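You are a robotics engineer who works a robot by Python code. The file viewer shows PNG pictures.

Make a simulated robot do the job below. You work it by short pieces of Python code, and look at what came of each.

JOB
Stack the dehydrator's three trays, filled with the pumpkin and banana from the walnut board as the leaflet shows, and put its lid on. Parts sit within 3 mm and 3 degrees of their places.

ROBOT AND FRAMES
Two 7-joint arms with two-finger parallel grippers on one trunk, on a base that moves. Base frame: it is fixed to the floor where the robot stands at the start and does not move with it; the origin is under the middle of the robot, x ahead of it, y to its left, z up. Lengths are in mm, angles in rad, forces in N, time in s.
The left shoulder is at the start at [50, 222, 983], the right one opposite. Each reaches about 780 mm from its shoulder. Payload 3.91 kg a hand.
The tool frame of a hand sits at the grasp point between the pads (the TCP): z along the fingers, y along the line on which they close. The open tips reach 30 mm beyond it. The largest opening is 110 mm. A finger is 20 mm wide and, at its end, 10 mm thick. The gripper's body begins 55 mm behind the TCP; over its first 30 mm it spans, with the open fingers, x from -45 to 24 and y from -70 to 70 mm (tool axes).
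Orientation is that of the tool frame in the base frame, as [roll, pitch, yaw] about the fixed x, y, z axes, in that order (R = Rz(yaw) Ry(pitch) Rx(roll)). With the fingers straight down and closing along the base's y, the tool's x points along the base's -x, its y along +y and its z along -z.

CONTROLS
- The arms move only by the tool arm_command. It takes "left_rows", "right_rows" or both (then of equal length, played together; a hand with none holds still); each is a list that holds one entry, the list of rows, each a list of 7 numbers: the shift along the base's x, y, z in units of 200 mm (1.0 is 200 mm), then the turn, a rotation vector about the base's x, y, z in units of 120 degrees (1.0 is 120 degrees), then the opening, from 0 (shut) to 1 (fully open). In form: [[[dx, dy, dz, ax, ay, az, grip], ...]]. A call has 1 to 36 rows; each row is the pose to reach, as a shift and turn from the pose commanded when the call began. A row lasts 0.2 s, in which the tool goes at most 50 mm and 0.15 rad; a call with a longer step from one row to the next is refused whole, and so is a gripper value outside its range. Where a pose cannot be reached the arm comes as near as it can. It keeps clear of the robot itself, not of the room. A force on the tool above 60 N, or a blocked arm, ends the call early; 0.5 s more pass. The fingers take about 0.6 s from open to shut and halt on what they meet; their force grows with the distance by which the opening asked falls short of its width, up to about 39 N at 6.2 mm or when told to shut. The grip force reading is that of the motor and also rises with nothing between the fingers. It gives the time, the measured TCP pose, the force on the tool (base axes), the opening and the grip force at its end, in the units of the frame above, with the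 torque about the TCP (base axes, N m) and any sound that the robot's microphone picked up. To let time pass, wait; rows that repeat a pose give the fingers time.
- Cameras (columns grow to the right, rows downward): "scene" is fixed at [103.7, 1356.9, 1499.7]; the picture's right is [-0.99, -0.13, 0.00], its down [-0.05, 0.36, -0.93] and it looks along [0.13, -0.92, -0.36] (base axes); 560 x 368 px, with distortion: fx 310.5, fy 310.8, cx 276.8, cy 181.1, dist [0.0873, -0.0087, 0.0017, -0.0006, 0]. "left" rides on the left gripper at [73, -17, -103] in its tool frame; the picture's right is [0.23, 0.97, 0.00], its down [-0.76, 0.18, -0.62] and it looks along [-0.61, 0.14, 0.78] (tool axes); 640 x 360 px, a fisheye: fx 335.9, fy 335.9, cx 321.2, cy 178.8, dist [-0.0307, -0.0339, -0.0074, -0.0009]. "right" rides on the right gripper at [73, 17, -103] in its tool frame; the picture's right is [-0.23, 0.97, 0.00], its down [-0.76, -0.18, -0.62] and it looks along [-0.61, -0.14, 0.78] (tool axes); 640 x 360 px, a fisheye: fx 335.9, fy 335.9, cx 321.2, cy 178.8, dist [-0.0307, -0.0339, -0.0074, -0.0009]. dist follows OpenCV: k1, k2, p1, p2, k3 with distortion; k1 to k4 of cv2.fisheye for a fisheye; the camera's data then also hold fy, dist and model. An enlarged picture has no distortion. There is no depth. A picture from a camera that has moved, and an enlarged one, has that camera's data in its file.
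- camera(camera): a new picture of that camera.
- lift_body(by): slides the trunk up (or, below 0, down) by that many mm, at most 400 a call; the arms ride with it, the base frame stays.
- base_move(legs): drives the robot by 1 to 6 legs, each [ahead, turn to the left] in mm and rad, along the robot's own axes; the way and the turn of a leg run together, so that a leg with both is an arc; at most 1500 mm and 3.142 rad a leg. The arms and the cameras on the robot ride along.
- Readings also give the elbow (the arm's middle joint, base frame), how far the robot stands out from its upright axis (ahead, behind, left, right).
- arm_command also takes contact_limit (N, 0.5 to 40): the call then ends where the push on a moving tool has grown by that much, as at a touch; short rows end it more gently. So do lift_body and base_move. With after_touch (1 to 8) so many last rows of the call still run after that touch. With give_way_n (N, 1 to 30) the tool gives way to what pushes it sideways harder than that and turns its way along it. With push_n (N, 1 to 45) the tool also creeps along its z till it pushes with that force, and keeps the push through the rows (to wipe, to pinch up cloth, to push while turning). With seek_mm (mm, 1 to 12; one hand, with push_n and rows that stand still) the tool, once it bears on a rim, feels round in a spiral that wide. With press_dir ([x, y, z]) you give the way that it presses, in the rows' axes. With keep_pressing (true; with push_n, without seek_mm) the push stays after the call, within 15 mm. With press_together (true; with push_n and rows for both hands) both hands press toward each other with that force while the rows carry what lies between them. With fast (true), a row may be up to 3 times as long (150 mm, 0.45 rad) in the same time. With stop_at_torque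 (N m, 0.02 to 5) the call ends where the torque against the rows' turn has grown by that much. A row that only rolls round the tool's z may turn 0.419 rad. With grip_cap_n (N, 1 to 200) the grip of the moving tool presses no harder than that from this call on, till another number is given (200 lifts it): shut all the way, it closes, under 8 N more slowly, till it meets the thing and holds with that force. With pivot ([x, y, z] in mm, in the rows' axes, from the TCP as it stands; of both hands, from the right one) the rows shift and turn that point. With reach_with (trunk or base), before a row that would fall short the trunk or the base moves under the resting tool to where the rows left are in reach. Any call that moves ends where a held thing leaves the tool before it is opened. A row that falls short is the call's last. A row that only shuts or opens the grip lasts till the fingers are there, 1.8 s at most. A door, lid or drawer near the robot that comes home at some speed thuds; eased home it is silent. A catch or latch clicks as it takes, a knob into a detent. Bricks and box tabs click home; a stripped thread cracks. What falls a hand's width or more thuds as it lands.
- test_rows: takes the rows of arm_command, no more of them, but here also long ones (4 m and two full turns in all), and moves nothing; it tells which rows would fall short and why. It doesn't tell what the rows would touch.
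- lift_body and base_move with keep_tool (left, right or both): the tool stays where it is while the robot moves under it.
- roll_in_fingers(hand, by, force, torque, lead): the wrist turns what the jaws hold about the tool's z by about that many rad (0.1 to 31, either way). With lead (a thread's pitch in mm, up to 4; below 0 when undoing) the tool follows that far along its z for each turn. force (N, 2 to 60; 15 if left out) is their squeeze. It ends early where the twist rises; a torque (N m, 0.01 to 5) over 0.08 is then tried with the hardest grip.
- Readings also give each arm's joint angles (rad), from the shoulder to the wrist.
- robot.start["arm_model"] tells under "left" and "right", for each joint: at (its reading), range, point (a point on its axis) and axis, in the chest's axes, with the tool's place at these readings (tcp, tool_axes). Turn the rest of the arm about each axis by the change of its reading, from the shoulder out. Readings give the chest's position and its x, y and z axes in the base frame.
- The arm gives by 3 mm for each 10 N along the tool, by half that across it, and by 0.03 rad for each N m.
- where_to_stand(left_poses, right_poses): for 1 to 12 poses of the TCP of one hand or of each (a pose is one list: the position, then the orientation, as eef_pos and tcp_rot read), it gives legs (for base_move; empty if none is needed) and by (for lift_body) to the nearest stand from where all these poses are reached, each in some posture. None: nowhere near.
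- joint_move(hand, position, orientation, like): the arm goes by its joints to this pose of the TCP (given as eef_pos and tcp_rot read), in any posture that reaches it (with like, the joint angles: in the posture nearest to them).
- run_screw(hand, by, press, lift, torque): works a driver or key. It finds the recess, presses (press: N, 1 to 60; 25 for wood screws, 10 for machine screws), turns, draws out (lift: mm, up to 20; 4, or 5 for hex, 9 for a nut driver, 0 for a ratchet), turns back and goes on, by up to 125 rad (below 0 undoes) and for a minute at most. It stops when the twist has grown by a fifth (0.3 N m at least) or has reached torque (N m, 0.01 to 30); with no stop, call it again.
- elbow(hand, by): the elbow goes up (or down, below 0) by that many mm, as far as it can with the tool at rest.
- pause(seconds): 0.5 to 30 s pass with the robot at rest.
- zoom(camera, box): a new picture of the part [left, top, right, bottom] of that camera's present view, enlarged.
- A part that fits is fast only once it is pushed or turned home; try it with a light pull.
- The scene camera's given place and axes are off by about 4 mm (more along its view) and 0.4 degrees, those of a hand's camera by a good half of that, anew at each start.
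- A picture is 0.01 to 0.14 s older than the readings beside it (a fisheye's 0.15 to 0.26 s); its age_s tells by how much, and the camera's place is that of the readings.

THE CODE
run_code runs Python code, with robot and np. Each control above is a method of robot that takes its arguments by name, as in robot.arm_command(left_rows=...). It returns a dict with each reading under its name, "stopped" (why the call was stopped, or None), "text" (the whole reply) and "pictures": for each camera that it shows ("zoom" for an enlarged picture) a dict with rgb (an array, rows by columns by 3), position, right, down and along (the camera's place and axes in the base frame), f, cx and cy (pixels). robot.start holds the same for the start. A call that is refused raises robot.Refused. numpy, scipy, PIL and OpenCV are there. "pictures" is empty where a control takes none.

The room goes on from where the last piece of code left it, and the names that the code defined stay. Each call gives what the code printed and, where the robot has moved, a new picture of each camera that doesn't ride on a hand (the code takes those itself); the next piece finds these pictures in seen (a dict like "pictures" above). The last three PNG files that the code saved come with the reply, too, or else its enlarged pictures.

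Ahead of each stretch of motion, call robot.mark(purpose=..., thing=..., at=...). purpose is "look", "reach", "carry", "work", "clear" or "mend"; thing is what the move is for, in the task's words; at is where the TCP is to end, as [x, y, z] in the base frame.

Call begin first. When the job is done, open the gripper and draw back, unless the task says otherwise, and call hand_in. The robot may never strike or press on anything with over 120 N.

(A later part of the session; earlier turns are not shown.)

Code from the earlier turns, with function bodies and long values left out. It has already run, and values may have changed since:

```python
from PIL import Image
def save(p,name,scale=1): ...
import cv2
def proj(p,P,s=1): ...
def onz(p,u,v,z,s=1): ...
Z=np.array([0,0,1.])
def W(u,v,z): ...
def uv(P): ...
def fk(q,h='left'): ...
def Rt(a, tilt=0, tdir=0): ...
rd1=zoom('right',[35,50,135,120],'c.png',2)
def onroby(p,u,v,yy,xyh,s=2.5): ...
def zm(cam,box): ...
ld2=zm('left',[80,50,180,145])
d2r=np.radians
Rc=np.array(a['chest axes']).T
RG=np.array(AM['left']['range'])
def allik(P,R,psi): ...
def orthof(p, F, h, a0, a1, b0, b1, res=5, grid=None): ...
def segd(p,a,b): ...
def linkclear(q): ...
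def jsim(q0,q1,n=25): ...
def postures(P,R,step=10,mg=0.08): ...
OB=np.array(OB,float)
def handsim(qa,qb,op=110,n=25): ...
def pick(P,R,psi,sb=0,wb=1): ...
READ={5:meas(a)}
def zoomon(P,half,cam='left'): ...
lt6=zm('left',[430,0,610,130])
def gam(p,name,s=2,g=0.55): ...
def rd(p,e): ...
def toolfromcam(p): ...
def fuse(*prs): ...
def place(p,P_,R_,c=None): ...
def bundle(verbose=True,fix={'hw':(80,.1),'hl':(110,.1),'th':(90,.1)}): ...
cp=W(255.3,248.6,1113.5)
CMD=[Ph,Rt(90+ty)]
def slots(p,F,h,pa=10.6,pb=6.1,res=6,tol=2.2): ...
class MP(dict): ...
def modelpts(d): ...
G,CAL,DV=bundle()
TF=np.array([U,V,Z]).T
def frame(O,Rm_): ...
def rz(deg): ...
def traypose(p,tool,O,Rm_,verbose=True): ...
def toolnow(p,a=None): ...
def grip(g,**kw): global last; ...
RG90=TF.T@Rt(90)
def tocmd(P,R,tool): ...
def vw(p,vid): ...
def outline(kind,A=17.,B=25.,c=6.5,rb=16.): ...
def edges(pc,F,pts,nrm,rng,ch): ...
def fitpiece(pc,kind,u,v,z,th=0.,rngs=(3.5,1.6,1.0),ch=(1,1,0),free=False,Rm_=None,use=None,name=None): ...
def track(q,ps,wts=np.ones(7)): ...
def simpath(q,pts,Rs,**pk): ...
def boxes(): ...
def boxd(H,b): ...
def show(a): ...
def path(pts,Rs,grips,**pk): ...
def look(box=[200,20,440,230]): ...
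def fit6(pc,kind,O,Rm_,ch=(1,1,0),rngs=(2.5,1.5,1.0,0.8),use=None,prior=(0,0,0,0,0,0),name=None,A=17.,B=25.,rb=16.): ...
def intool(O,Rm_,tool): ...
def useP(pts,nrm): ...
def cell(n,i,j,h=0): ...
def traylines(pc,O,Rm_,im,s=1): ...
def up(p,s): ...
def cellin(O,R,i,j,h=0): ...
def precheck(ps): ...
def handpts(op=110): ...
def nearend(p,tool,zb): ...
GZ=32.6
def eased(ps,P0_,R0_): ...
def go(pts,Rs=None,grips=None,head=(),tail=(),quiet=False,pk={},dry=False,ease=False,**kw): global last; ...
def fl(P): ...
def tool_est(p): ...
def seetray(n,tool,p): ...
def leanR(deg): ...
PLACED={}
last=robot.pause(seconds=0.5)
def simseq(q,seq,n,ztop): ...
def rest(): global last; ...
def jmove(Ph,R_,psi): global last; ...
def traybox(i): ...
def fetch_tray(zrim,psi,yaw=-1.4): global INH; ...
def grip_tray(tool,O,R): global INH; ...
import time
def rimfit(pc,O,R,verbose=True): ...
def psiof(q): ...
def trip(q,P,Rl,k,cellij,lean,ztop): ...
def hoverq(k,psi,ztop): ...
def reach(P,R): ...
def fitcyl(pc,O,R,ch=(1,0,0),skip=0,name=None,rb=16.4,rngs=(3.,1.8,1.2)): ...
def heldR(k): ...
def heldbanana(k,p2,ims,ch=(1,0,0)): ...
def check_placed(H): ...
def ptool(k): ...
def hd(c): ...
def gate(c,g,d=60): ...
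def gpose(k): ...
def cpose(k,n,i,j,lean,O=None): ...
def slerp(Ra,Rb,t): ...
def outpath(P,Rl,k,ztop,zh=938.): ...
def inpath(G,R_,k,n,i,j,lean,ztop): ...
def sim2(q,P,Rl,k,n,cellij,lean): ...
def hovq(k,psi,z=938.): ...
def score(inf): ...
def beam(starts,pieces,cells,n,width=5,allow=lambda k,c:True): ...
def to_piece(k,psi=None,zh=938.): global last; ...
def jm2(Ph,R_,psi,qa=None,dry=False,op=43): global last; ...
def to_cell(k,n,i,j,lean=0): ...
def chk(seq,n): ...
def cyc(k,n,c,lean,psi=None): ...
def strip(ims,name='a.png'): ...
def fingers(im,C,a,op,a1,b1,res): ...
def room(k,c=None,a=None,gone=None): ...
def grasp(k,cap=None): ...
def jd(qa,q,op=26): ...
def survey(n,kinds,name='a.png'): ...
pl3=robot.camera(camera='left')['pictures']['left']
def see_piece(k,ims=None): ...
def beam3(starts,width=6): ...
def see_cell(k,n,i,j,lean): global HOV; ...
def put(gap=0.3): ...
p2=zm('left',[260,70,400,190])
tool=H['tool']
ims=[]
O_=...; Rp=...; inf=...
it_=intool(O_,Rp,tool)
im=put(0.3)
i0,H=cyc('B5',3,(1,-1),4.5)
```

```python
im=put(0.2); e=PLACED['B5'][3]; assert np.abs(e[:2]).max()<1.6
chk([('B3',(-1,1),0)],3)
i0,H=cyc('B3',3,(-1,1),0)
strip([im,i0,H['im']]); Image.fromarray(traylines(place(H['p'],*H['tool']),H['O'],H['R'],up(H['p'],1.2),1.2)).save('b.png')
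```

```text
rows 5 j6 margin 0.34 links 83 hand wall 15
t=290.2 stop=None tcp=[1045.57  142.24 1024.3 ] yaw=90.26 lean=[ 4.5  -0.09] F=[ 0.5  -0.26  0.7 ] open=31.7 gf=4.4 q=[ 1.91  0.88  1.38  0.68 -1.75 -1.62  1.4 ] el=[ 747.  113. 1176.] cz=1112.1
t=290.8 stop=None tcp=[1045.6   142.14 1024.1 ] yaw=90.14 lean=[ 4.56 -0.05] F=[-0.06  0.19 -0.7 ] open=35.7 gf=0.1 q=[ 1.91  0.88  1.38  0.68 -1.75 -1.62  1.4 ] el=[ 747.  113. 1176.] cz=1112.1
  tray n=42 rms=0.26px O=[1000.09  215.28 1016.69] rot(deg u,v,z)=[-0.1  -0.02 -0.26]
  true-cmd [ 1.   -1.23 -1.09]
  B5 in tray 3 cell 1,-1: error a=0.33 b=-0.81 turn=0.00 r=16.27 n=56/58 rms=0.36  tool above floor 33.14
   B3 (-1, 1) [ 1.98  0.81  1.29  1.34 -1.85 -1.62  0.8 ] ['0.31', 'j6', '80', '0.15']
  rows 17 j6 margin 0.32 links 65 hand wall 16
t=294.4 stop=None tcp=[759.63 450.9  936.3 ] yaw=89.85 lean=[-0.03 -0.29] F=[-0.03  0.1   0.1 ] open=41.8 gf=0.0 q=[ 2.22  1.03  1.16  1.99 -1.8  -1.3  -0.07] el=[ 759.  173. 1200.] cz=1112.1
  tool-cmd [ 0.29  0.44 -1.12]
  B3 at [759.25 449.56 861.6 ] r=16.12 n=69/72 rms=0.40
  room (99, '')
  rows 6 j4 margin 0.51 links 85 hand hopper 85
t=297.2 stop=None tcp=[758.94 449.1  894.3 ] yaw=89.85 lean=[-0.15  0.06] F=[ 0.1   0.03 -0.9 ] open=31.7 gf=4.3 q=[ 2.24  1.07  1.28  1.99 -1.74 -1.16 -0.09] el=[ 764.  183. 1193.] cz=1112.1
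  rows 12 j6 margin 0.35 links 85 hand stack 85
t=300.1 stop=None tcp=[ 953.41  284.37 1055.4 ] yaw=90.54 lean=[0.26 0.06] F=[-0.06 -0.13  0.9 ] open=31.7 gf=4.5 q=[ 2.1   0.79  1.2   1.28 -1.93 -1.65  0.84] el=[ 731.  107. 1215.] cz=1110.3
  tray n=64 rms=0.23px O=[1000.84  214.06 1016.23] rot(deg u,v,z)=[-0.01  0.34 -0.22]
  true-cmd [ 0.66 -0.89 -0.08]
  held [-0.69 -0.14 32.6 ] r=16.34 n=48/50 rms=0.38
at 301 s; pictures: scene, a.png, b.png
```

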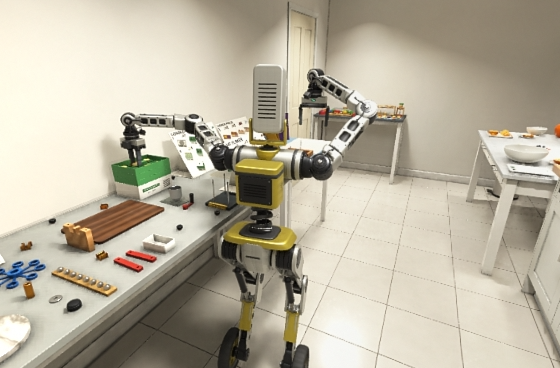

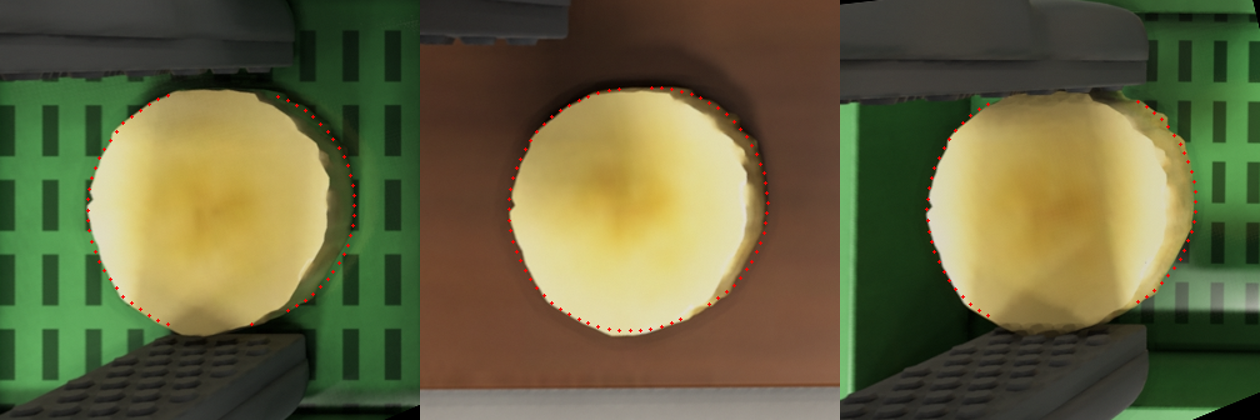

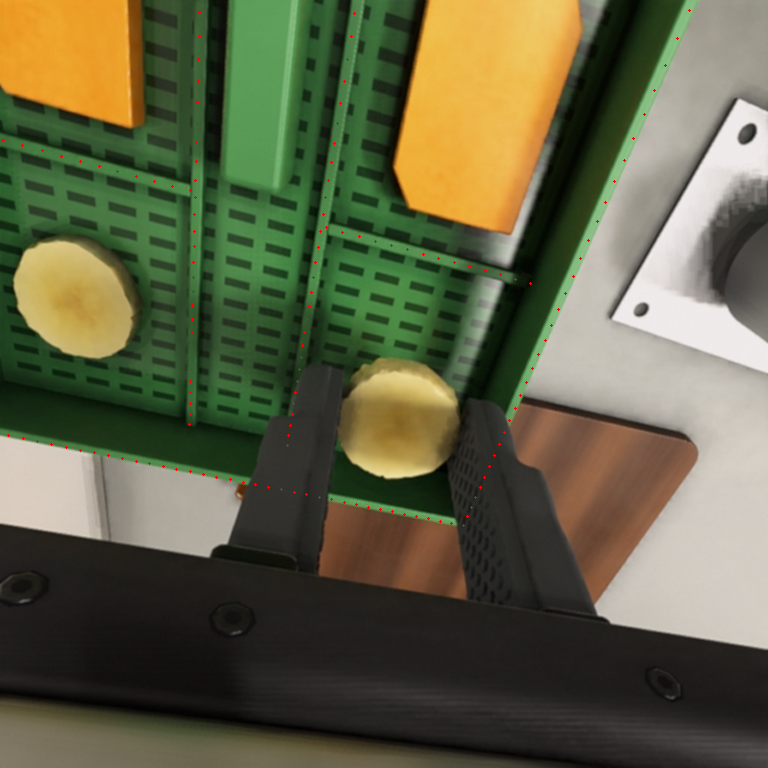

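```python
im=put(0.3); e=PLACED['B3'][3]
pS_=robot.camera(camera='scene')['pictures']['scene']; c=proj(pS_,np.array([W(773,-243,865)]))[0]; print(c)
zl=zm('scene',[c[0]-32,c[1]-22,c[0]+28,c[1]+20]); save(zl,'b.png',2)
pr=robot.camera(camera='right')['pictures']['right']; save(pr,'c.png',1.5); print(uv(np.array(pr['position'])),uv(np.array(pr['along'])))
strip([im])
```

```text
rows 5 j6 margin 0.37 links 84 hand stack 62
t=301.9 stop=None tcp=[ 954.68  284.67 1024.  ] yaw=89.85 lean=[-0.21 -0.17] F=[-0.03  0.41  0.5 ] open=31.7 gf=4.7 q=[ 2.05  0.8   1.29  1.32 -1.9  -1.59  0.81] el=[ 730.  100. 1202.] cz=1110.5
t=302.4 stop=None tcp=[ 954.84  284.51 1023.9 ] yaw=90.08 lean=[-0.44  0.17] F=[ 0.02 -1.04 -0.5 ] open=35.8 gf=0.0 q=[ 2.04  0.8   1.29  1.32 -1.91 -1.59  0.82] el=[ 734.  103. 1205.] cz=1110.5
  tray n=53 rms=0.22px O=[1002.18  214.   1016.2 ] rot(deg u,v,z)=[-0.09  0.15 -0.33]
  true-cmd [-0.07 -1.16 -0.43]
  B3 in tray 3 cell -1,1: error a=-0.61 b=-0.07 turn=0.00 r=16.30 n=56/58 rms=0.38  tool above floor 32.8
[228.59 167.76]
[ 177.54   -8.96 1359.2 ] [-0.05 -0.62 -0.78]
at 302 s; pictures: scene, b.png, c.png, a.png
```

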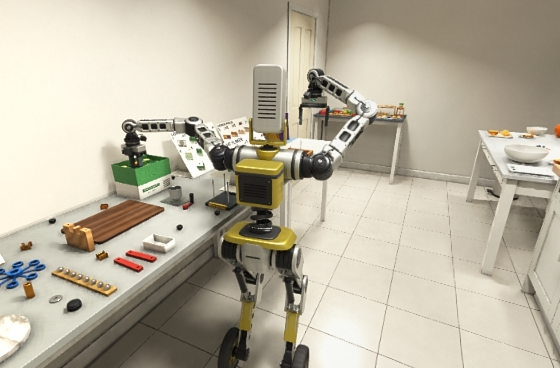

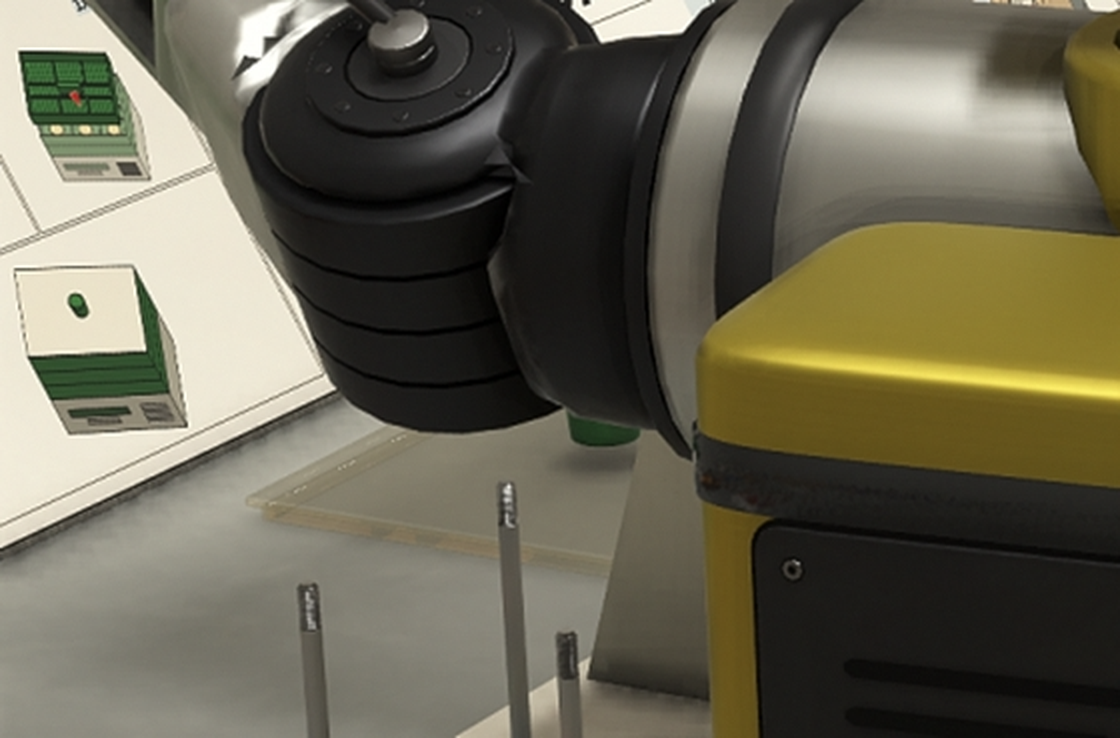

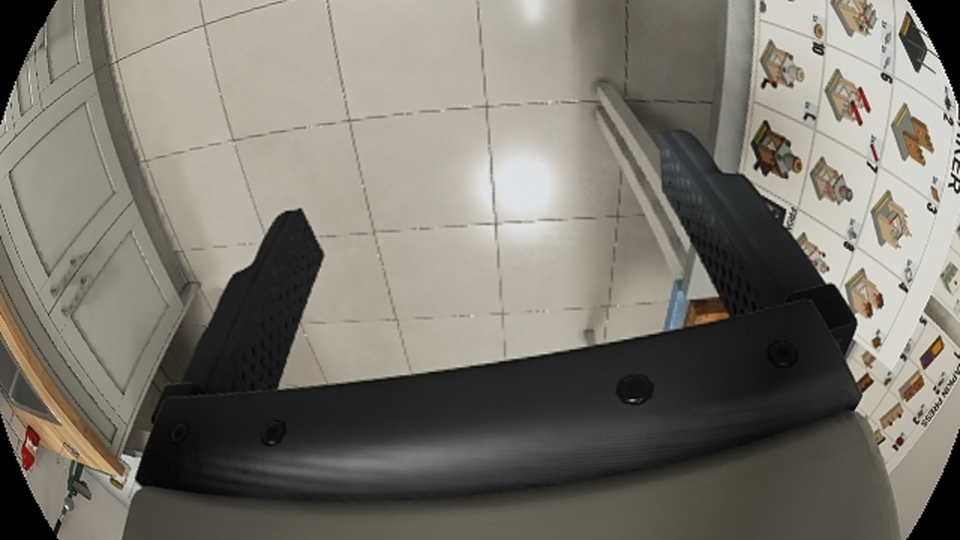

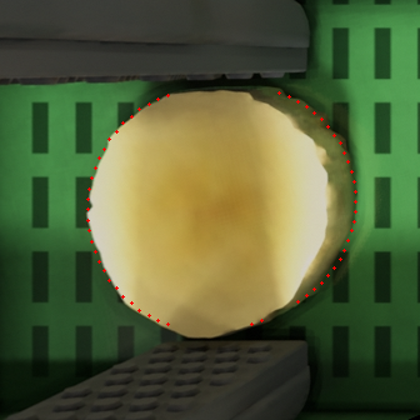

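```python
print(READ.keys(), DV.keys() if hasattr(DV,'keys') else len(DV))
pA=vw(ld2,3); pB_=vw(lt6,6)
print(uv(np.array(pA['position'])),uv(np.array(pB_['position'])),uv(np.array(rd1['position'])))
ims=[orthof(p_,frame(W(0,0,857),TF),0,640,920,-400,-80,2.2,grid=20) for p_ in (pA,rd1,pB_)]
Image.fromarray(np.concatenate(ims[:2],1)).save('a.png'); save(ld2,'b.png',1.5)
o=OB[np.argsort(OB[:,2])]; print(len(OB)); 
import matplotlib
```

```text
dict_keys([5, 6, 2, 3, 4, 7]) dict_keys([1, 2, 3, 4, 5, 6, 7, 0])
[ 556.58  166.96 1425.06] [1021.45   68.67 1231.15] [ 497.56  143.15 1358.8 ]
932
Traceback (most recent call last):
  File "code138", line 7, in <module>
    import matplotlib
ModuleNotFoundError: No module named 'matplotlib'
at 302 s; pictures: a.png, b.png
```

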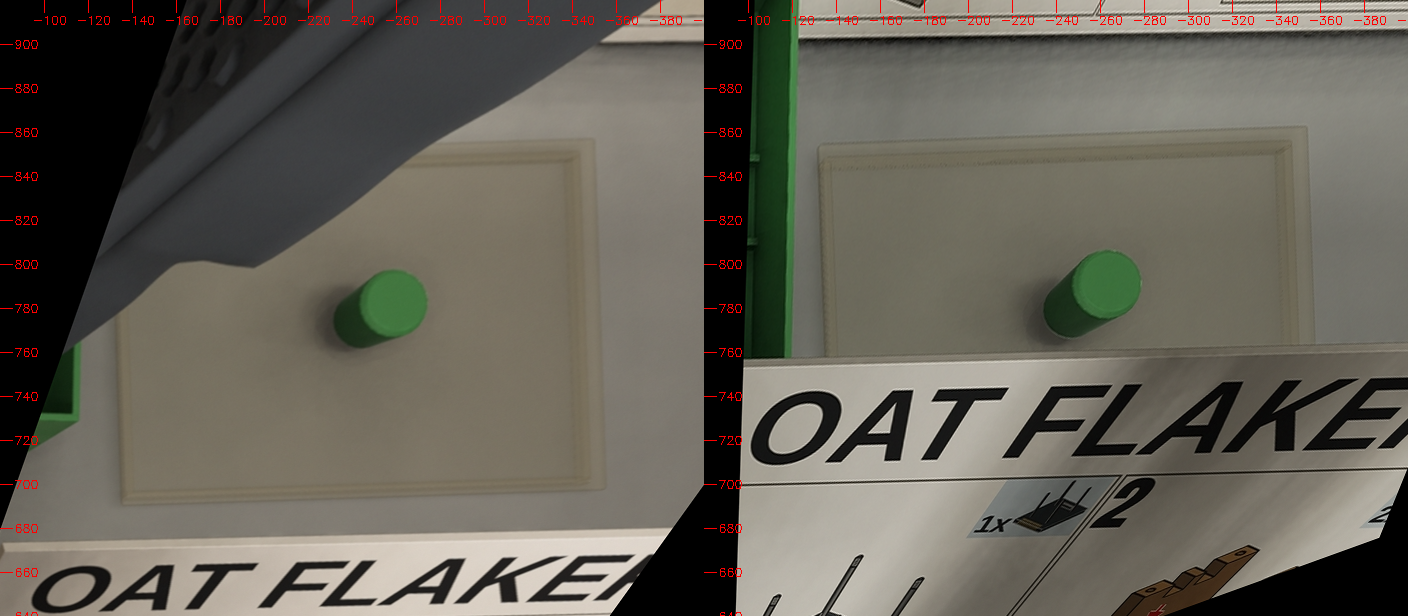

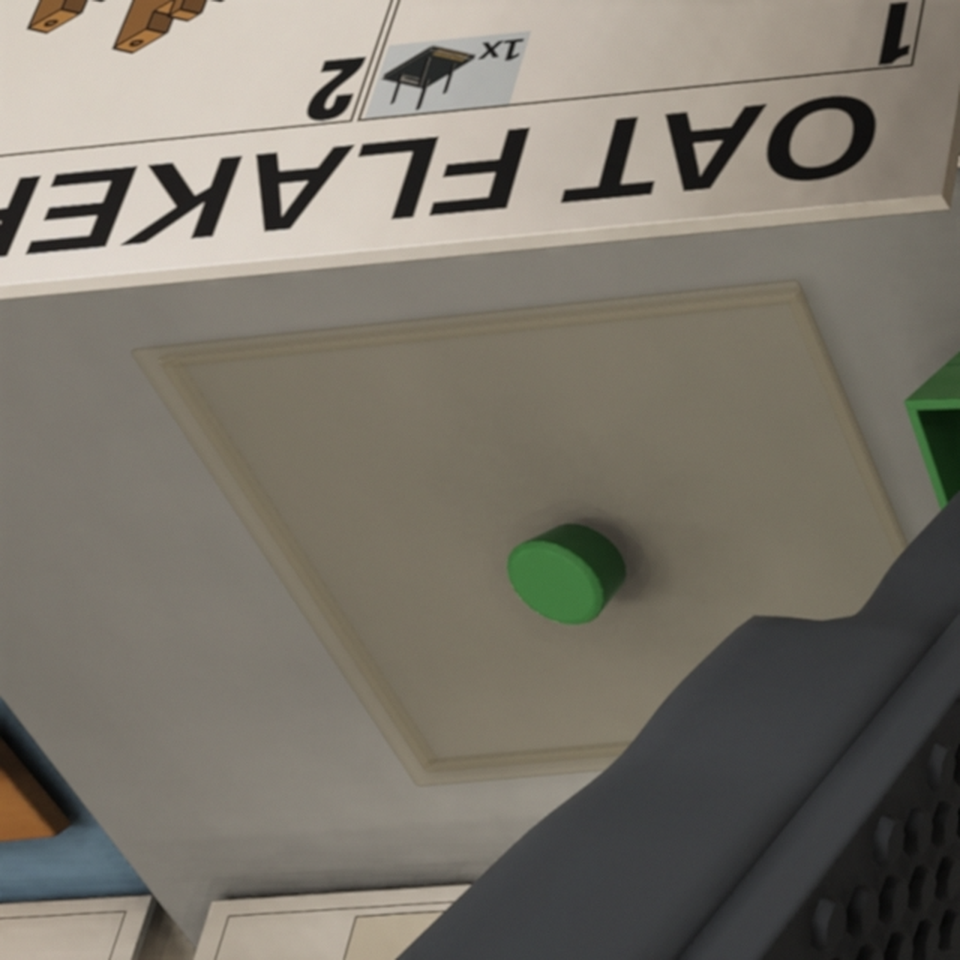

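```python
print(OB.min(0),OB.max(0))
for lo,hi in ((0,700),(700,1200)):
    o=OB[(OB[:,0]>=lo)&(OB[:,0]<hi)]; print(len(o),o.min(0),o.max(0),o[o[:,2].argmax()])
LID=np.array([774.,-243.,857.]); LY=2.0
def Rlid(t,yaw=LY): return Rt(90+yaw,t,-90+yaw)
def lidtcp(t,O=None,yaw=LY):
    R_=Rlid(t,yaw); O=W(*LID) if O is None else O
    return O+Z*16.5-R_[:,2]*22,R_      # pad point 8 mm from the finger ends, just under the knob's top
for t in (0,8,12,16,20):
    G,R_=lidtcp(t); out=[]
    for psi in (-50,-40,-30,-20,-10,0,10,20,30,45):
        for s_,w_,q,el in allik(G,R_,d2r(psi)):
            mg=np.minimum(q-RG[:,0],RG[:,1]-q)
            if mg.min()>0.05 and s_==0: out.append(f"{psi} w{w_} j{mg.argmin()+1}:{mg.min():.2f} c{linkclear(q)[0]:.0f}")
    print(t,uv(G),round(reach(G,R_)),'hand',round(np.linalg.norm(uv(G+handpts(45)@R_.T)[:,None]-OB[None],axis=2).min()),' | '.join(out))
```

```text
[ 466. -456.  850.] [1045.  191. 1118.]
468 [ 466. -395.  850.] [ 622.  191. 1112.] [ 622.   25. 1112.]
464 [ 890. -456.  850.] [1045.  -36. 1118.] [1045.  -36. 1118.]
0 [ 774.  -243.   895.5] 560 hand 85 -50 w1 j3:0.34 c-22 | -50 w0 j3:0.34 c-22 | -40 w1 j3:0.18 c-12 | -40 w0 j3:0.18 c-12 | 45 w1 j3:0.07 c5 | 45 w0 j3:0.07 c5
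8 [ 773.89 -239.94  895.29] 534 hand 85 -50 w1 j3:0.34 c-15 | -50 w0 j3:0.34 c-15 | -40 w1 j3:0.19 c-3 | -40 w0 j3:0.19 c-3
12 [ 773.84 -238.43  895.02] 522 hand 85 -50 w1 j3:0.35 c-14 | -50 w0 j3:0.35 c-14 | -40 w1 j3:0.20 c-1 | -40 w0 j3:0.20 c-1 | -30 w1 j3:0.06 c11 | -30 w0 j3:0.06 c11
16 [ 773.79 -236.94  894.65] 510 hand 85 -50 w1 j3:0.35 c-14 | -50 w0 j3:0.35 c-14 | -40 w1 j3:0.20 c-0 | -40 w0 j3:0.20 c-0 | -30 w1 j3:0.06 c12 | -30 w0 j3:0.06 c12
20 [ 773.74 -235.48  894.17] 499 hand 85 -50 w1 j3:0.35 c-15 | -50 w0 j3:0.35 c-15 | -40 w1 j3:0.21 c-1 | -40 w0 j3:0.21 c-1 | -30 w1 j3:0.07 c13 | -30 w0 j3:0.07 c13
at 302 s; pictures: none, as the robot has not moved
```

```python
cp0=cp.copy(); print(uv(cp0), last['chest position'])
for dz in (0,60,120):
  cp=cp0+Z*dz
  for t in (0,12):
    G,R_=lidtcp(t); print('dz',dz,'t',t)
    for psi in (-60,-45,-35,-20,0,20,35,45,60,75,90,110):
        out=[]
        for s_,w_,q,el in allik(G,R_,d2r(psi)):
            mg=np.minimum(q-RG[:,0],RG[:,1]-q)
            if mg.min()>0.0: out.append(f"s{s_}w{w_} {q} j{mg.argmin()+1}:{mg.min():.2f} c{linkclear(q)[0]:.0f}")
        if out: print('  ',psi,' | '.join(out))
cp=cp0.copy()
```

```text
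[ 255.3  248.6 1113.5] [318.5, 158.3, 1110.5]
dz 0 t 0
   -60 s0w1 [ 1.7   0.07  2.07  0.75 -2.05 -1.34  2.29] j2:0.47 c-32 | s0w0 [ 1.7   0.07  2.07  0.75  1.1   1.34 -0.85] j2:0.47 c-32
   -45 s0w1 [ 1.78  0.13  2.31  0.75 -2.3  -1.26  2.35] j3:0.26 c-17 | s0w0 [ 1.78  0.13  2.31  0.75  0.84  1.26 -0.79] j3:0.26 c-17
   -35 s0w1 [ 1.83  0.17  2.46  0.75 -2.48 -1.21  2.4 ] j3:0.10 c-8 | s0w0 [ 1.83  0.17  2.46  0.75  0.66  1.21 -0.74] j3:0.10 c-8
   45 s0w1 [ 1.83  0.64 -2.49  0.75  2.3  -1.26  2.91] j3:0.07 c5 | s0w0 [ 1.83  0.64 -2.49  0.75 -0.84  1.26 -0.23] j3:0.07 c5
   60 s0w1 [ 1.75  0.7  -2.2   0.75  2.05 -1.34  2.97] j7:0.04 c6 | s0w0 [ 1.75  0.7  -2.2   0.75 -1.1   1.34 -0.18] j3:0.37 c6
   75 s0w1 [ 1.63  0.75 -1.88  0.75  1.8  -1.43  3.  ] j7:0.00 c8 | s0w0 [ 1.63  0.75 -1.88  0.75 -1.35  1.43 -0.14] j6:0.58 c8
   90 s0w0 [ 1.51  0.76 -1.54  0.75 -1.59  1.52 -0.13] j6:0.48 c11
   110 s0w1 [ 1.34  0.73 -1.11  0.75  1.23 -1.65  2.99] j7:0.02 c15 | s0w0 [ 1.34  0.73 -1.11  0.75 -1.91  1.65 -0.16] j6:0.36 c15
dz 0 t 12
   -60 s0w1 [ 1.77 -0.03  2.07  1.09 -1.8  -1.15  2.01] j2:0.37 c-27 | s0w0 [ 1.77 -0.03  2.07  1.09  1.34  1.15 -1.13] j2:0.37 c-28
   -45 s0w1 [ 1.88  0.04  2.29  1.09 -2.04 -1.02  2.07] j3:0.27 c-7 | s0w0 [ 1.88  0.04  2.29  1.09  1.1   1.02 -1.07] j3:0.27 c-7
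   -35 s0w1 [ 1.94  0.11  2.44  1.09 -2.23 -0.95  2.13] j3:0.13 c5 | s0w0 [ 1.94  0.11  2.44  1.09  0.92  0.95 -1.02] j3:0.13 c5
   35 s1w1 [-1.08  2.45  0.33  1.09  2.49 -0.86  2.91] j1:0.07 c48 | s1w0 [-1.08  2.45  0.33  1.09 -0.66  0.86 -0.24] j1:0.07 c48
   45 s1w1 [-1.13  2.37  0.52  1.09  2.28 -0.93  2.99] j7:0.01 c50 | s1w0 [-1.13  2.37  0.52  1.09 -0.86  0.93 -0.15] j1:0.02 c50
   60 s0w0 [ 1.89  0.87 -2.31  1.09 -1.13  1.04 -0.06] j3:0.26 c53
   75 s0w0 [ 1.7   0.94 -1.94  1.09 -1.38  1.17 -0.01] j3:0.63 c56
   90 s0w0 [ 1.48  0.97 -1.52  1.09 -1.6   1.31 -0.  ] j6:0.70 c59
   110 s0w0 [ 1.19  0.91 -0.99  1.09 -1.9   1.49 -0.03] j6:0.52 c54
dz 60 t 0
   -60 s0w1 [ 1.59  0.11  2.11  0.68 -2.02 -1.25  2.32] j3:0.45 c-14 | s0w0 [ 1.59  0.11  2.11  0.68  1.12  1.25 -0.83] j3:0.45 c-14
   -45 s0w1 [ 1.65  0.16  2.35  0.68 -2.28 -1.18  2.37] j3:0.21 c-0 | s0w0 [ 1.65  0.16  2.35  0.68  0.86  1.18 -0.77] j3:0.21 c-1
   -35 s0w1 [ 1.69  0.2   2.51  0.68 -2.47 -1.14  2.41] j3:0.06 c8 | s0w0 [ 1.69  0.2   2.51  0.68  0.67  1.14 -0.73] j3:0.06 c8
   45 s0w1 [ 1.67  0.62 -2.42  0.68  2.29 -1.18  2.89] j7:0.11 c24 | s0w0 [ 1.67  0.62 -2.42  0.68 -0.86  1.18 -0.25] j3:0.14 c24
   60 s0w1 [ 1.59  0.68 -2.13  0.68  2.02 -1.25  2.94] j7:0.06 c18 | s0w0 [ 1.59  0.68 -2.13  0.68 -1.12  1.25 -0.2 ] j3:0.44 c18
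   75 s0w1 [ 1.49  0.71 -1.81  0.68  1.77 -1.34  2.97] j7:0.03 c13 | s0w0 [ 1.49  0.71 -1.81  0.68 -1.38  1.34 -0.17] j4:0.64 c13
   90 s0w1 [ 1.37  0.72 -1.49  0.68  1.52 -1.42  2.98] j7:0.03 c7 | s0w0 [ 1.37  0.72 -1.49  0.68 -1.62  1.42 -0.17] j6:0.58 c7
   110 s0w1 [ 1.23  0.69 -1.07  0.68  1.19 -1.54  2.95] j7:0.05 c-1 | s0w0 [ 1.23  0.69 -1.07  0.68 -1.95  1.54 -0.19] j6:0.47 c-1
dz 60 t 12
   -60 s0w1 [ 1.66 -0.    2.11  1.03 -1.74 -1.06  2.  ] j2:0.40 c-11 | s0w0 [ 1.66 -0.    2.11  1.03  1.4   1.06 -1.14] j2:0.40 c-11
   -45 s0w1 [ 1.76  0.07  2.34  1.03 -1.99 -0.94  2.05] j3:0.23 c7 | s0w0 [ 1.76  0.07  2.34  1.03  1.15  0.94 -1.09] j3:0.23 c7
   -35 s0w1 [ 1.81  0.14  2.49  1.03 -2.18 -0.86  2.1 ] j3:0.08 c19 | s0w0 [ 1.81  0.14  2.49  1.03  0.96  0.86 -1.04] j3:0.08 c19
   45 s0w1 [ 1.83  0.77 -2.54  1.03  2.24 -0.84  2.99] j7:0.02 c66 | s0w0 [ 1.83  0.77 -2.54  1.03 -0.9   0.84 -0.16] j3:0.03 c66
   60 s0w0 [ 1.7   0.86 -2.22  1.03 -1.18  0.95 -0.07] j3:0.35 c64
   75 s0w0 [ 1.52  0.92 -1.85  1.03 -1.43  1.08 -0.03] j3:0.72 c60
   90 s0w0 [ 1.31  0.93 -1.45  1.03 -1.65  1.21 -0.02] j6:0.80 c57
   110 s0w0 [ 1.06  0.87 -0.94  1.03 -1.95  1.38 -0.07] j6:0.63 c51
dz 120 t 0
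   -60 s0w1 [ 1.43  0.18  2.16  0.48 -2.02 -1.2   2.4 ] j3:0.41 c2 | s0w0 [ 1.43  0.18  2.16  0.48  1.12  1.2  -0.74] j3:0.41 c2
   -45 s0w1 [ 1.48  0.22  2.41  0.48 -2.29 -1.14  2.44] j3:0.16 c11 | s0w0 [ 1.48  0.22  2.41  0.48  0.85  1.14 -0.7 ] j3:0.16 c11
   35 s0w1 [ 1.5   0.53 -2.52  0.48  2.48 -1.11  2.78] j3:0.05 c37 | s0w0 [ 1.5   0.53 -2.52  0.48 -0.67  1.11 -0.36] j3:0.05 c37
   45 s0w1 [ 1.47  0.56 -2.33  0.48  2.29 -1.14  2.82] j7:0.18 c34 | s0w0 [ 1.47  0.56 -2.33  0.48 -0.85  1.14 -0.32] j3:0.24 c34
   60 s0w1 [ 1.41  0.59 -2.04  0.48  2.02 -1.2   2.86] j7:0.15 c27 | s0w0 [ 1.41  0.59 -2.04  0.48 -1.12  1.2  -0.29] j4:0.45 c27
   75 s0w1 [ 1.34  0.61 -1.75  0.48  1.76 -1.26  2.88] j7:0.12 c19 | s0w0 [ 1.34  0.61 -1.75  0.48 -1.38  1.26 -0.26] j4:0.45 c19
   90 s0w1 [ 1.26  0.61 -1.45  0.48  1.51 -1.32  2.88] j7:0.12 c10 | s0w0 [ 1.26  0.61 -1.45  0.48 -1.63  1.32 -0.26] j4:0.45 c10
   110 s0w1 [ 1.17  0.59 -1.06  0.48  1.17 -1.4   2.86] j7:0.14 c-5 | s0w0 [ 1.17  0.59 -1.06  0.48 -1.97  1.4  -0.28] j4:0.45 c-5
dz 120 t 12
   -60 s0w1 [ 1.53  0.05  2.16  0.92 -1.71 -0.98  2.02] j3:0.40 c3 | s0w0 [ 1.53  0.05  2.16  0.92  1.44  0.98 -1.12] j3:0.40 c3
   -45 s0w1 [ 1.61  0.12  2.39  0.92 -1.96 -0.87  2.06] j3:0.18 c19 | s0w0 [ 1.61  0.12  2.39  0.92  1.18  0.87 -1.08] j3:0.18 c19
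   -35 s0w1 [ 1.66  0.18  2.54  0.92 -2.15 -0.8   2.11] j3:0.03 c29 | s0w0 [ 1.66  0.18  2.54  0.92  0.99  0.8  -1.03] j3:0.03 c29
   45 s0w1 [ 1.63  0.75 -2.43  0.92  2.23 -0.77  2.95] j7:0.05 c78 | s0w0 [ 1.63  0.75 -2.43  0.92 -0.91  0.77 -0.19] j3:0.13 c78
   60 s0w0 [ 1.51  0.82 -2.11  0.92 -1.19  0.88 -0.11] j3:0.45 c76
   75 s0w0 [ 1.35  0.86 -1.76  0.92 -1.45  0.99 -0.08] j3:0.81 c68
   90 s0w0 [ 1.17  0.86 -1.39  0.92 -1.68  1.11 -0.08] j4:0.88 c58
   110 s0w0 [ 0.97  0.8  -0.92  0.92 -1.98  1.26 -0.12] j6:0.75 c44
at 302 s; pictures: none, as the robot has not moved
```

```python
def lidpose(t,td,O=None):
    R_=Rt(td+180,t,td); O=W(*LID) if O is None else O
    return O+Z*16.5-R_[:,2]*22,R_
def shz(dz): return W(482.5,234,1113.5+dz)
for dz in (0,60,120):
  cp=cp0+Z*dz
  for td in (-88,-110,-130,-150):
    row=[]
    for t in (10,15,20,25):
        G,R_=lidpose(t,td); best=None
        if np.linalg.norm(G-R_[:,2]*190-shz(dz))>580: row.append('   far   '); continue
        for psi in range(-50,-20,2):
            for s_,w_,q,el in allik(G,R_,d2r(psi)):
                mg=np.minimum(q-RG[:,0],RG[:,1]-q).min()
                if s_==0 and w_==1 and mg>0.14:
                    c_=linkclear(q)[0]
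                    if best is None or c_>best[0]: best=(c_,psi)
        Gs,_=lidpose(t,td,W(1001.4,213.4,1019+25)); rs=np.linalg.norm(Gs-R_[:,2]*190-shz(dz))
        row.append(f"t{t}: c{best[0]:.0f} psi{best[1]} stack{rs:.0f}" if best else '  none ')
    print(dz,td,' | '.join(row))
cp=cp0.copy()
```

```text
0 -88 t10: c1 psi-38 stack541 | t15: c5 psi-36 stack540 | t20: c5 psi-36 stack539 | t25: c4 psi-36 stack539
0 -110 t10: c5 psi-36 stack554 | t15: c8 psi-36 stack560 | t20: c11 psi-36 stack565 | t25: c15 psi-34 stack570
0 -130 t10: c0 psi-38 stack565 | t15: c6 psi-36 stack575 | t20: c9 psi-36 stack585 | t25: c10 psi-36 stack595
0 -150 t10: c-5 psi-38 stack572 | t15: c-9 psi-38 stack586 | t20: c-18 psi-38 stack600 | t25: c-27 psi-38 stack613
60 -88 t10: c13 psi-40 stack527 | t15: c14 psi-40 stack526 | t20: c13 psi-40 stack526 | t25: c11 psi-40 stack526
60 -110 t10: c16 psi-40 stack540 | t15: c19 psi-40 stack546 | t20: c22 psi-40 stack553 | t25: c23 psi-40 stack559
60 -130 t10: c16 psi-40 stack551 | t15: c19 psi-40 stack562 | t20: c22 psi-40 stack573 | t25: c24 psi-40 stack584
60 -150 t10: c9 psi-42 stack559 | t15: c8 psi-42 stack574 | t20: c0 psi-42 stack588 | t25: c-10 psi-44 stack602
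120 -88 t10: c20 psi-44 stack519 | t15: c20 psi-44 stack519 | t20: c19 psi-44 stack520 | t25: c17 psi-44 stack521
120 -110 t10: c24 psi-44 stack533 | t15: c27 psi-44 stack539 | t20: c29 psi-44 stack546 | t25: c30 psi-44 stack554
120 -130 t10: c24 psi-44 stack544 | t15: c28 psi-44 stack555 | t20: c31 psi-44 stack567 | t25: c30 psi-46 stack579
120 -150    far    |    far    |    far    |    far
at 302 s; pictures: none, as the robot has not moved
```

```python
z=zm('scene',[190,205,310,330]); save(z,'a.png',2)
im=np.array(Image.open('a.png'))
print(robot.start['text'][:1500])
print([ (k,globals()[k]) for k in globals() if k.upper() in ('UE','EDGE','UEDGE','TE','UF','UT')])
pl=robot.camera(camera='right')['pictures']['right']
save(pl3,'b.png',2)
```

```text
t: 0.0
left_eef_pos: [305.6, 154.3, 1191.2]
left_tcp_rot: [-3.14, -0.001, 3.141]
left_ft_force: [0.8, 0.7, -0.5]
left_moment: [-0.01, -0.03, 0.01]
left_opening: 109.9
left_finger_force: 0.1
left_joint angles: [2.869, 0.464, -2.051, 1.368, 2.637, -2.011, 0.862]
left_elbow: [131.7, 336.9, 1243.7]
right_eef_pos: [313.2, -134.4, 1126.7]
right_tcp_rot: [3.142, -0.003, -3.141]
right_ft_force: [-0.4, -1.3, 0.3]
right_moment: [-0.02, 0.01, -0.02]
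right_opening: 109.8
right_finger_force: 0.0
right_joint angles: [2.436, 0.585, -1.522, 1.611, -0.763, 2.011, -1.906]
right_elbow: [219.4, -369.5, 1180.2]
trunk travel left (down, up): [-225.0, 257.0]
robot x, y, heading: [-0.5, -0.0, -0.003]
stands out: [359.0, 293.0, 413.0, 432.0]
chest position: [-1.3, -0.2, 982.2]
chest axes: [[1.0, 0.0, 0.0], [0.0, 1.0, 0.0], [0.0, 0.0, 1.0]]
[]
at 302 s; pictures: a.png, b.png
```

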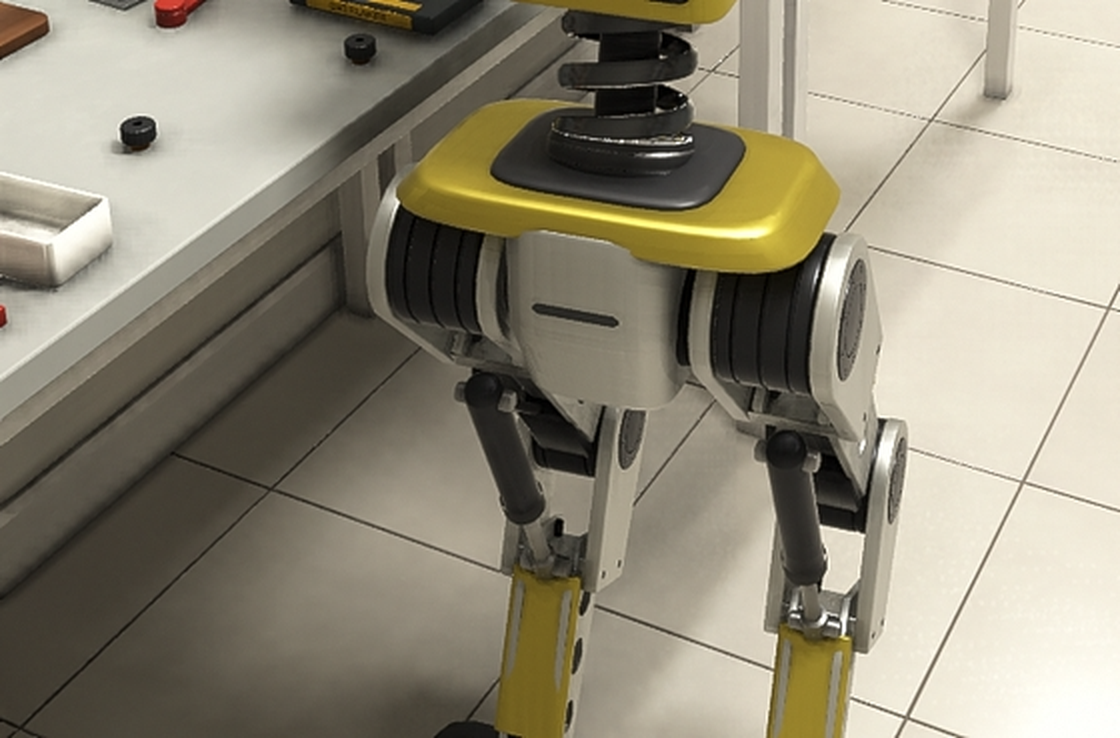

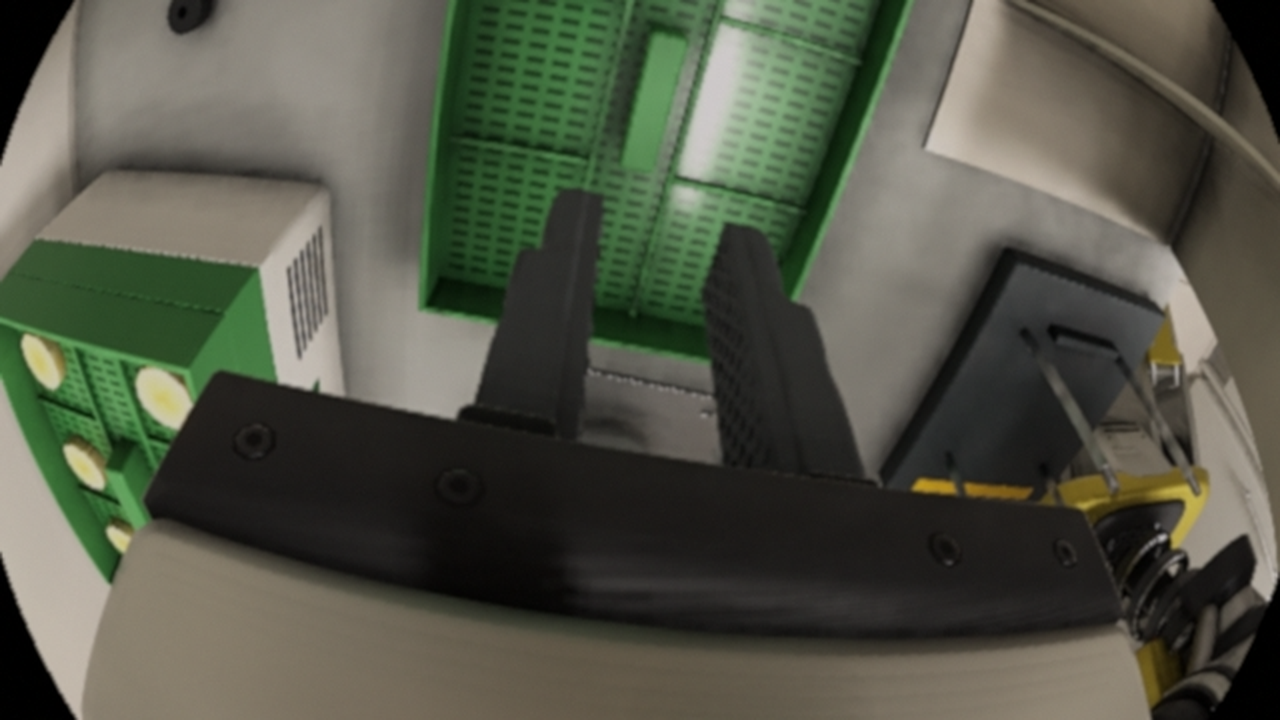

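```python
for px in ((10,365),(200,205),(400,60)):
    print('edge',uv(onz(z,px[0]/2,px[1]/2,848)))
```

```text
edge [430.46 693.94 848.  ]
edge [446.33 512.95 848.  ]
edge [446.55 286.02 848.  ]
at 302 s; pictures: none, as the robot has not moved
```

```python
xyh=last['robot x, y, heading']
for hw in (160,170,180,190):
    r_=onroby(z,828,325,-hw,xyh,2); l_=onroby(z,367,275,hw,xyh,2); d_=onroby(z,852,315,-hw,xyh,2); f_=onroby(z,884,335,-hw,xyh,2); k_=onroby(z,862,470,-hw,xyh,2)
    print(hw,'right back',r_,'left back',l_,'disc',d_,'front',f_,'low',k_)
z2_=zm('scene',[180,205,240,250]); save(z2_,'a.png',2); im=np.array(Image.open('a.png'))
for ue,col in ((440,(255,0,0)),(450,(0,200,0)),(460,(0,0,255))):
    for x,y in proj(z2_,np.array([W(ue,v_,848) for v_ in range(100,700,15)]),2): cv2.circle(im,(int(x),int(y)),2,col,-1)
Image.fromarray(im).save('a.png')
```

```text
160 right back [-101.36 -160.    746.85] left back [-146.85  160.    754.84] disc [ -23.49 -160.    703.04] front [ 103.47 -160.    599.57] low [  32.05 -160.    522.53]
170 right back [-145.76 -170.    778.71] left back [-128.81  170.    741.45] disc [ -71.18 -170.    736.75] front [  50.41 -170.    637.66] low [ -17.99 -170.    563.89]
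180 right back [-190.15 -180.    810.57] left back [-110.77  180.    728.06] disc [-118.87 -180.    770.47] front [  -2.65 -180.    675.76] low [ -68.03 -180.    605.24]
190 right back [-234.55 -190.    842.43] left back [-92.73 190.   714.67] disc [-166.56 -190.    804.18] front [ -55.72 -190.    713.85] low [-118.07 -190.    646.6 ]
at 302 s; pictures: a.png
```

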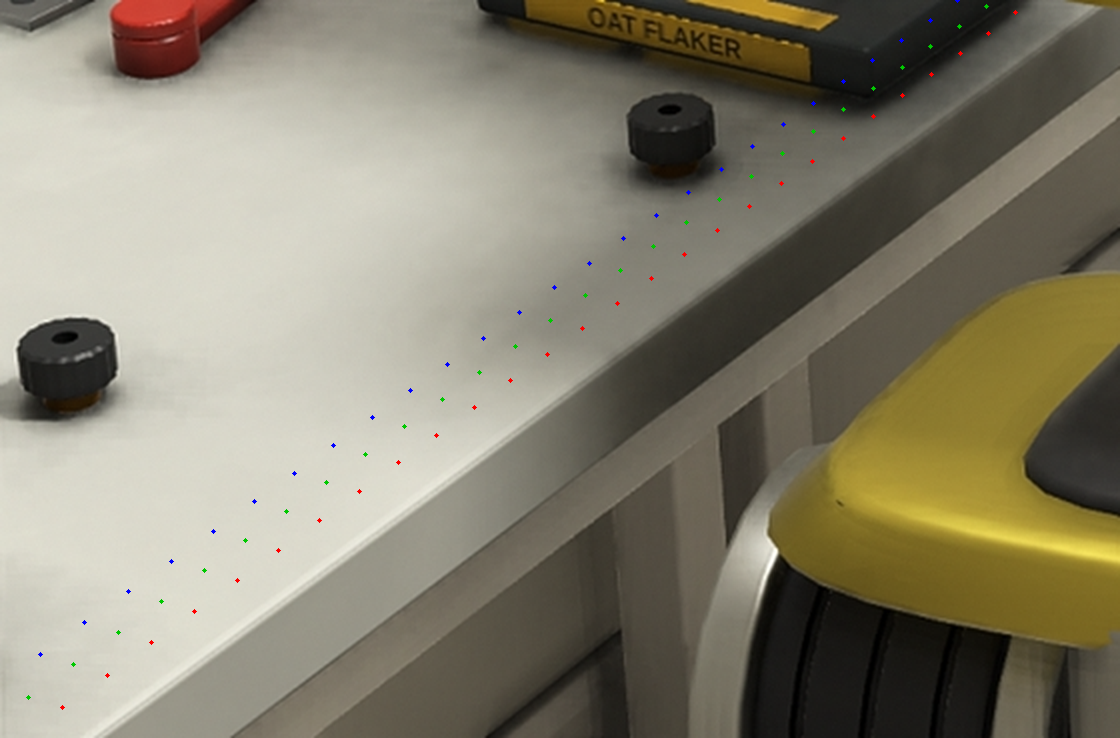

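```python
q0=np.array(last['left_joint angles']); c0=uv(CMD[0]); rng_=np.random.default_rng(1)
OBs=OB[::2]; HP=handpts(45)
def jeval(qa,qb,n=17):
    T=[];m=dict(link=1e9,wall=1e9,hleaf=1e9,stack=1e9); bs=boxes()['stack']
    for t in np.linspace(0,1,n):
        q=qa+(qb-qa)*t; p,R,pts=fk(q); J=uv(cp+np.array([pts[1],pts[3],pts[5],p])@Rc.T); T.append(J[3]); Hh=uv(cp+(p+HP@R.T)@Rc.T)
        for a_,b_,rad in ((J[0],J[1],55),(J[1],J[2],48),(J[2],J[2]+(J[3]-J[2])*0.7,60)):
            s=np.clip((OBs-a_)@(b_-a_)/((b_-a_)@(b_-a_)),0,1); m['link']=min(m['link'],np.linalg.norm(OBs-a_-s[:,None]*(b_-a_),axis=1).min()-rad)
        m['wall']=min(m['wall'],1116-Hh[:,0].max(),1116-J[2][0]-60); m['hleaf']=min(m['hleaf'],np.linalg.norm(Hh[:,None]-OBs[None],axis=2).min()); m['stack']=min(m['stack'],boxd(Hh,bs))
    T=np.array(T); m['dev']=max(segd(p,T[0],T[-1]) for p in T); m['sink']=min(T[0,2],T[-1,2])-T[:,2].min(); m['len']=np.linalg.norm(np.diff(T,axis=0),axis=1).sum(); m['zmax']=T[:,2].max()
    return m,T
def mkS(x):
    P=W(*x[:3]); R_=Rt(x[5],x[3],x[4]); P1=W(c0[0],c0[1],1068)
    if reach(P,R_)>580: return None
    ps=[(CMD[0]+(P1-CMD[0])*t,CMD[1]) for t in (0.5,1)]+[(P1+(P-P1)*t,slerp(CMD[1],R_,t)) for t in np.linspace(0,1,9)[1:]]
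    Q=track(q0,ps)
    if np.minimum(Q-RG[:,0],RG[:,1]-Q).min()<0.12: return None
    return Q[-1],P,R_
def mkE(y,wb):
    td=y[5]; R_=Rt(y[6],y[3],td); P=W(*y[:3])
    if reach(P,R_)>580: return None
    s=[q for s_,w_,q,el in allik(P,R_,d2r(y[4])) if s_==0 and w_==wb and np.minimum(q-RG[:,0],RG[:,1]-q).min()>0.12]
    return (s[0],P,R_) if s else None
def cost(m,x,y): 
    return -min(m['link'],m['wall']-5,m['hleaf'],m['stack']+5,45)*10+max(0,m['dev']-170)*3+max(0,m['sink']-35)*5+0.3*(m['len']+np.linalg.norm(x[:3]-c0)+np.linalg.norm(y[:3]-[774,-243,895]))
lo=np.array([850,60,1070,0,-90,0, 740,-260,950,0,70,-80,-80.]); hi=np.array([1050,420,1250,30,60,100, 860,-60,1250,30,150,-40,-40.])
def F_(v,wb=1):
    S=mkS(v[:6]); E=mkE(v[6:],wb)
    if S is None or E is None: return 1e4,None
    m,T=jeval(S[0],E[0]); return cost(m,v[:6],v[6:]),(m,T,S,E)
t0=time.time(); pop=[]
while time.time()-t0<25:
    v=lo+(hi-lo)*rng_.random(13); c_,r_=F_(v)
    if r_: pop.append((c_,v))
pop.sort(key=lambda x:x[0]); print(len(pop)); pop=pop[:12]
while time.time()-t0<80:
    a_,b_,c__=[pop[i][1] for i in rng_.choice(len(pop),3,replace=False)]
    v=np.clip(pop[rng_.integers(4)][1]+0.6*(b_-c__)+0.02*(hi-lo)*rng_.normal(size=13),lo,hi); c_,r_=F_(v)
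    if r_ and c_<pop[-1][0]: pop[-1]=(c_,v); pop.sort(key=lambda x:x[0])
for c_,v in pop[:2]:
    r_=F_(v)[1]; print(round(c_),np.round(v),{k:round(x) for k,x in r_[0].items()},r_[2][0],r_[3][0]); print(np.round(r_[1][::2]))
```

```text
89
-197 [ 989.   66. 1149.    1.  -16.   64.  811. -196.  980.    8.  131.  -72.  -59.] {'link': 49, 'wall': 51, 'hleaf': 47, 'stack': 96, 'dev': 120, 'sink': 0, 'len': 485, 'zmax': 1181} [ 2.17  0.71  1.25  0.54 -1.88 -1.88  1.15] [ 1.16  0.89 -0.55  1.11  0.96 -1.89  0.34]
[[ 989.   66. 1149.]
 [1003.   63. 1145.]
 [1017.   51. 1154.]
 [1024.   24. 1170.]
 [1018.  -21. 1181.]
 [ 993.  -79. 1174.]
 [ 949. -140. 1139.]
 [ 887. -185. 1071.]
 [ 812. -196.  980.]]
-196 [ 986.   61. 1144.    0.  -16.   65.  811. -199.  971.    7.  129.  -71.  -59.] {'link': 48, 'wall': 51, 'hleaf': 45, 'stack': 94, 'dev': 125, 'sink': 0, 'len': 495, 'zmax': 1181} [ 2.16  0.7   1.26  0.55 -1.88 -1.89  1.18] [ 1.18  0.88 -0.62  1.08  0.99 -1.86  0.34]
[[ 986.   61. 1144.]
 [1002.   58. 1142.]
 [1016.   46. 1153.]
 [1023.   18. 1170.]
 [1017.  -28. 1181.]
 [ 992.  -88. 1173.]
 [ 947. -148. 1135.]
 [ 885. -191. 1064.]
 [ 811. -200.  971.]]
at 302 s; pictures: none, as the robot has not moved
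```

```python
LSEAT=W(1001.4,213.6,1019.2)
def lpose(O,t,td,dyaw=0):
    R_=TF@rz(dyaw)@TF.T@Rt(td,t,td); return O+Z*16.5-R_[:,2]*22,R_
def carry_pts(G,R_,S,Rs_):
    g=uv(G); s=uv(S)
    return [G+Z*45,W(g[0]+25,40,1030),W(s[0]-120,s[1]-60,s[2]+38),S+Z*30],[R_,slerp(R_,Rs_,.5),Rs_,Rs_]
def carrysim(q,t,td,Hv=None,RH=None):
    G,R_=lpose(W(*LID),t,td); S,Rs_=lpose(LSEAT,t,td,-1.9); pts,Rs=carry_pts(G,R_,S,Rs_)
    ps=[] if Hv is None else path([Hv,G+Z*25,G],[RH,R_,R_],[0]*3,vmax=20,acc=20,blend=20)
    ps+=path([G]+pts+[S],[R_]+Rs+[Rs_],[0]*6,vmax=22,acc=22,blend=[25,80,60,1])+path([S,S+Z*40,S+W(-100,60,70)-W(0,0,0)],[Rs_]*3,[0]*3,vmax=22,acc=22,blend=15)
    Q=track(q,[(p[0],p[1]) for p in ps]); mg=np.minimum(Q-RG[:,0],RG[:,1]-Q).min(0); cl=[linkclear(x) for x in Q[::2]]
    return Q,dict(m=round(float(mg.min()),2),j=int(mg.argmin()+1),clear=round(min(c[0] for c in cl)),elz=round(min(c[1][2] for c in cl)),step=round(float(np.abs(np.diff(Q,axis=0)).max()),2))
for t in (10,15,20):
  for td in (-58,-45,-30):
    G,R_=lpose(W(*LID),t,td); out=[]
    for psi in (65,80,95,110):
        s=[q for s_,w_,q,el in allik(G,R_,d2r(psi)) if s_==0 and w_==1]
        Q,inf=carrysim(s[0],t,td); out.append(f"{psi}: j{inf['j']} {inf['m']} c{inf['clear']} s{inf['step']}")
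    print(t,td,' | '.join(out))
```

```text
10 -58 65: j6 -0.6 c46 s0.13 | 80: j6 -0.45 c48 s0.13 | 95: j6 -0.19 c50 s0.13 | 110: j6 0.1 c52 s0.13
10 -45 65: j6 -0.59 c42 s0.12 | 80: j6 -0.44 c43 s0.12 | 95: j6 -0.19 c45 s0.12 | 110: j6 0.1 c47 s0.12
10 -30 65: j6 -0.59 c35 s0.12 | 80: j6 -0.44 c36 s0.12 | 95: j6 -0.2 c38 s0.12 | 110: j6 0.09 c41 s0.12
15 -58 65: j6 -0.56 c59 s0.12 | 80: j6 -0.37 c61 s0.12 | 95: j6 -0.06 c64 s0.12 | 110: j2 0.16 c52 s0.12
15 -45 65: j6 -0.54 c53 s0.12 | 80: j6 -0.36 c54 s0.12 | 95: j6 -0.06 c56 s0.12 | 110: j2 0.15 c53 s0.12
15 -30 65: j6 -0.54 c43 s0.11 | 80: j6 -0.37 c44 s0.11 | 95: j6 -0.09 c47 s0.11 | 110: j2 0.16 c47 s0.11
20 -58 65: j6 -0.51 c55 s0.12 | 80: j6 -0.27 c55 s0.12 | 95: j6 0.07 c55 s0.12 | 110: j2 0.08 c49 s0.12
20 -45 65: j6 -0.49 c43 s0.11 | 80: j6 -0.27 c43 s0.11 | 95: j6 0.07 c43 s0.11 | 110: j2 0.08 c43 s0.11
20 -30 65: j6 -0.48 c31 s0.1 | 80: j6 -0.28 c31 s0.1 | 95: j6 0.03 c31 s0.1 | 110: j2 0.09 c31 s0.1
at 302 s; pictures: none, as the robot has not moved
```

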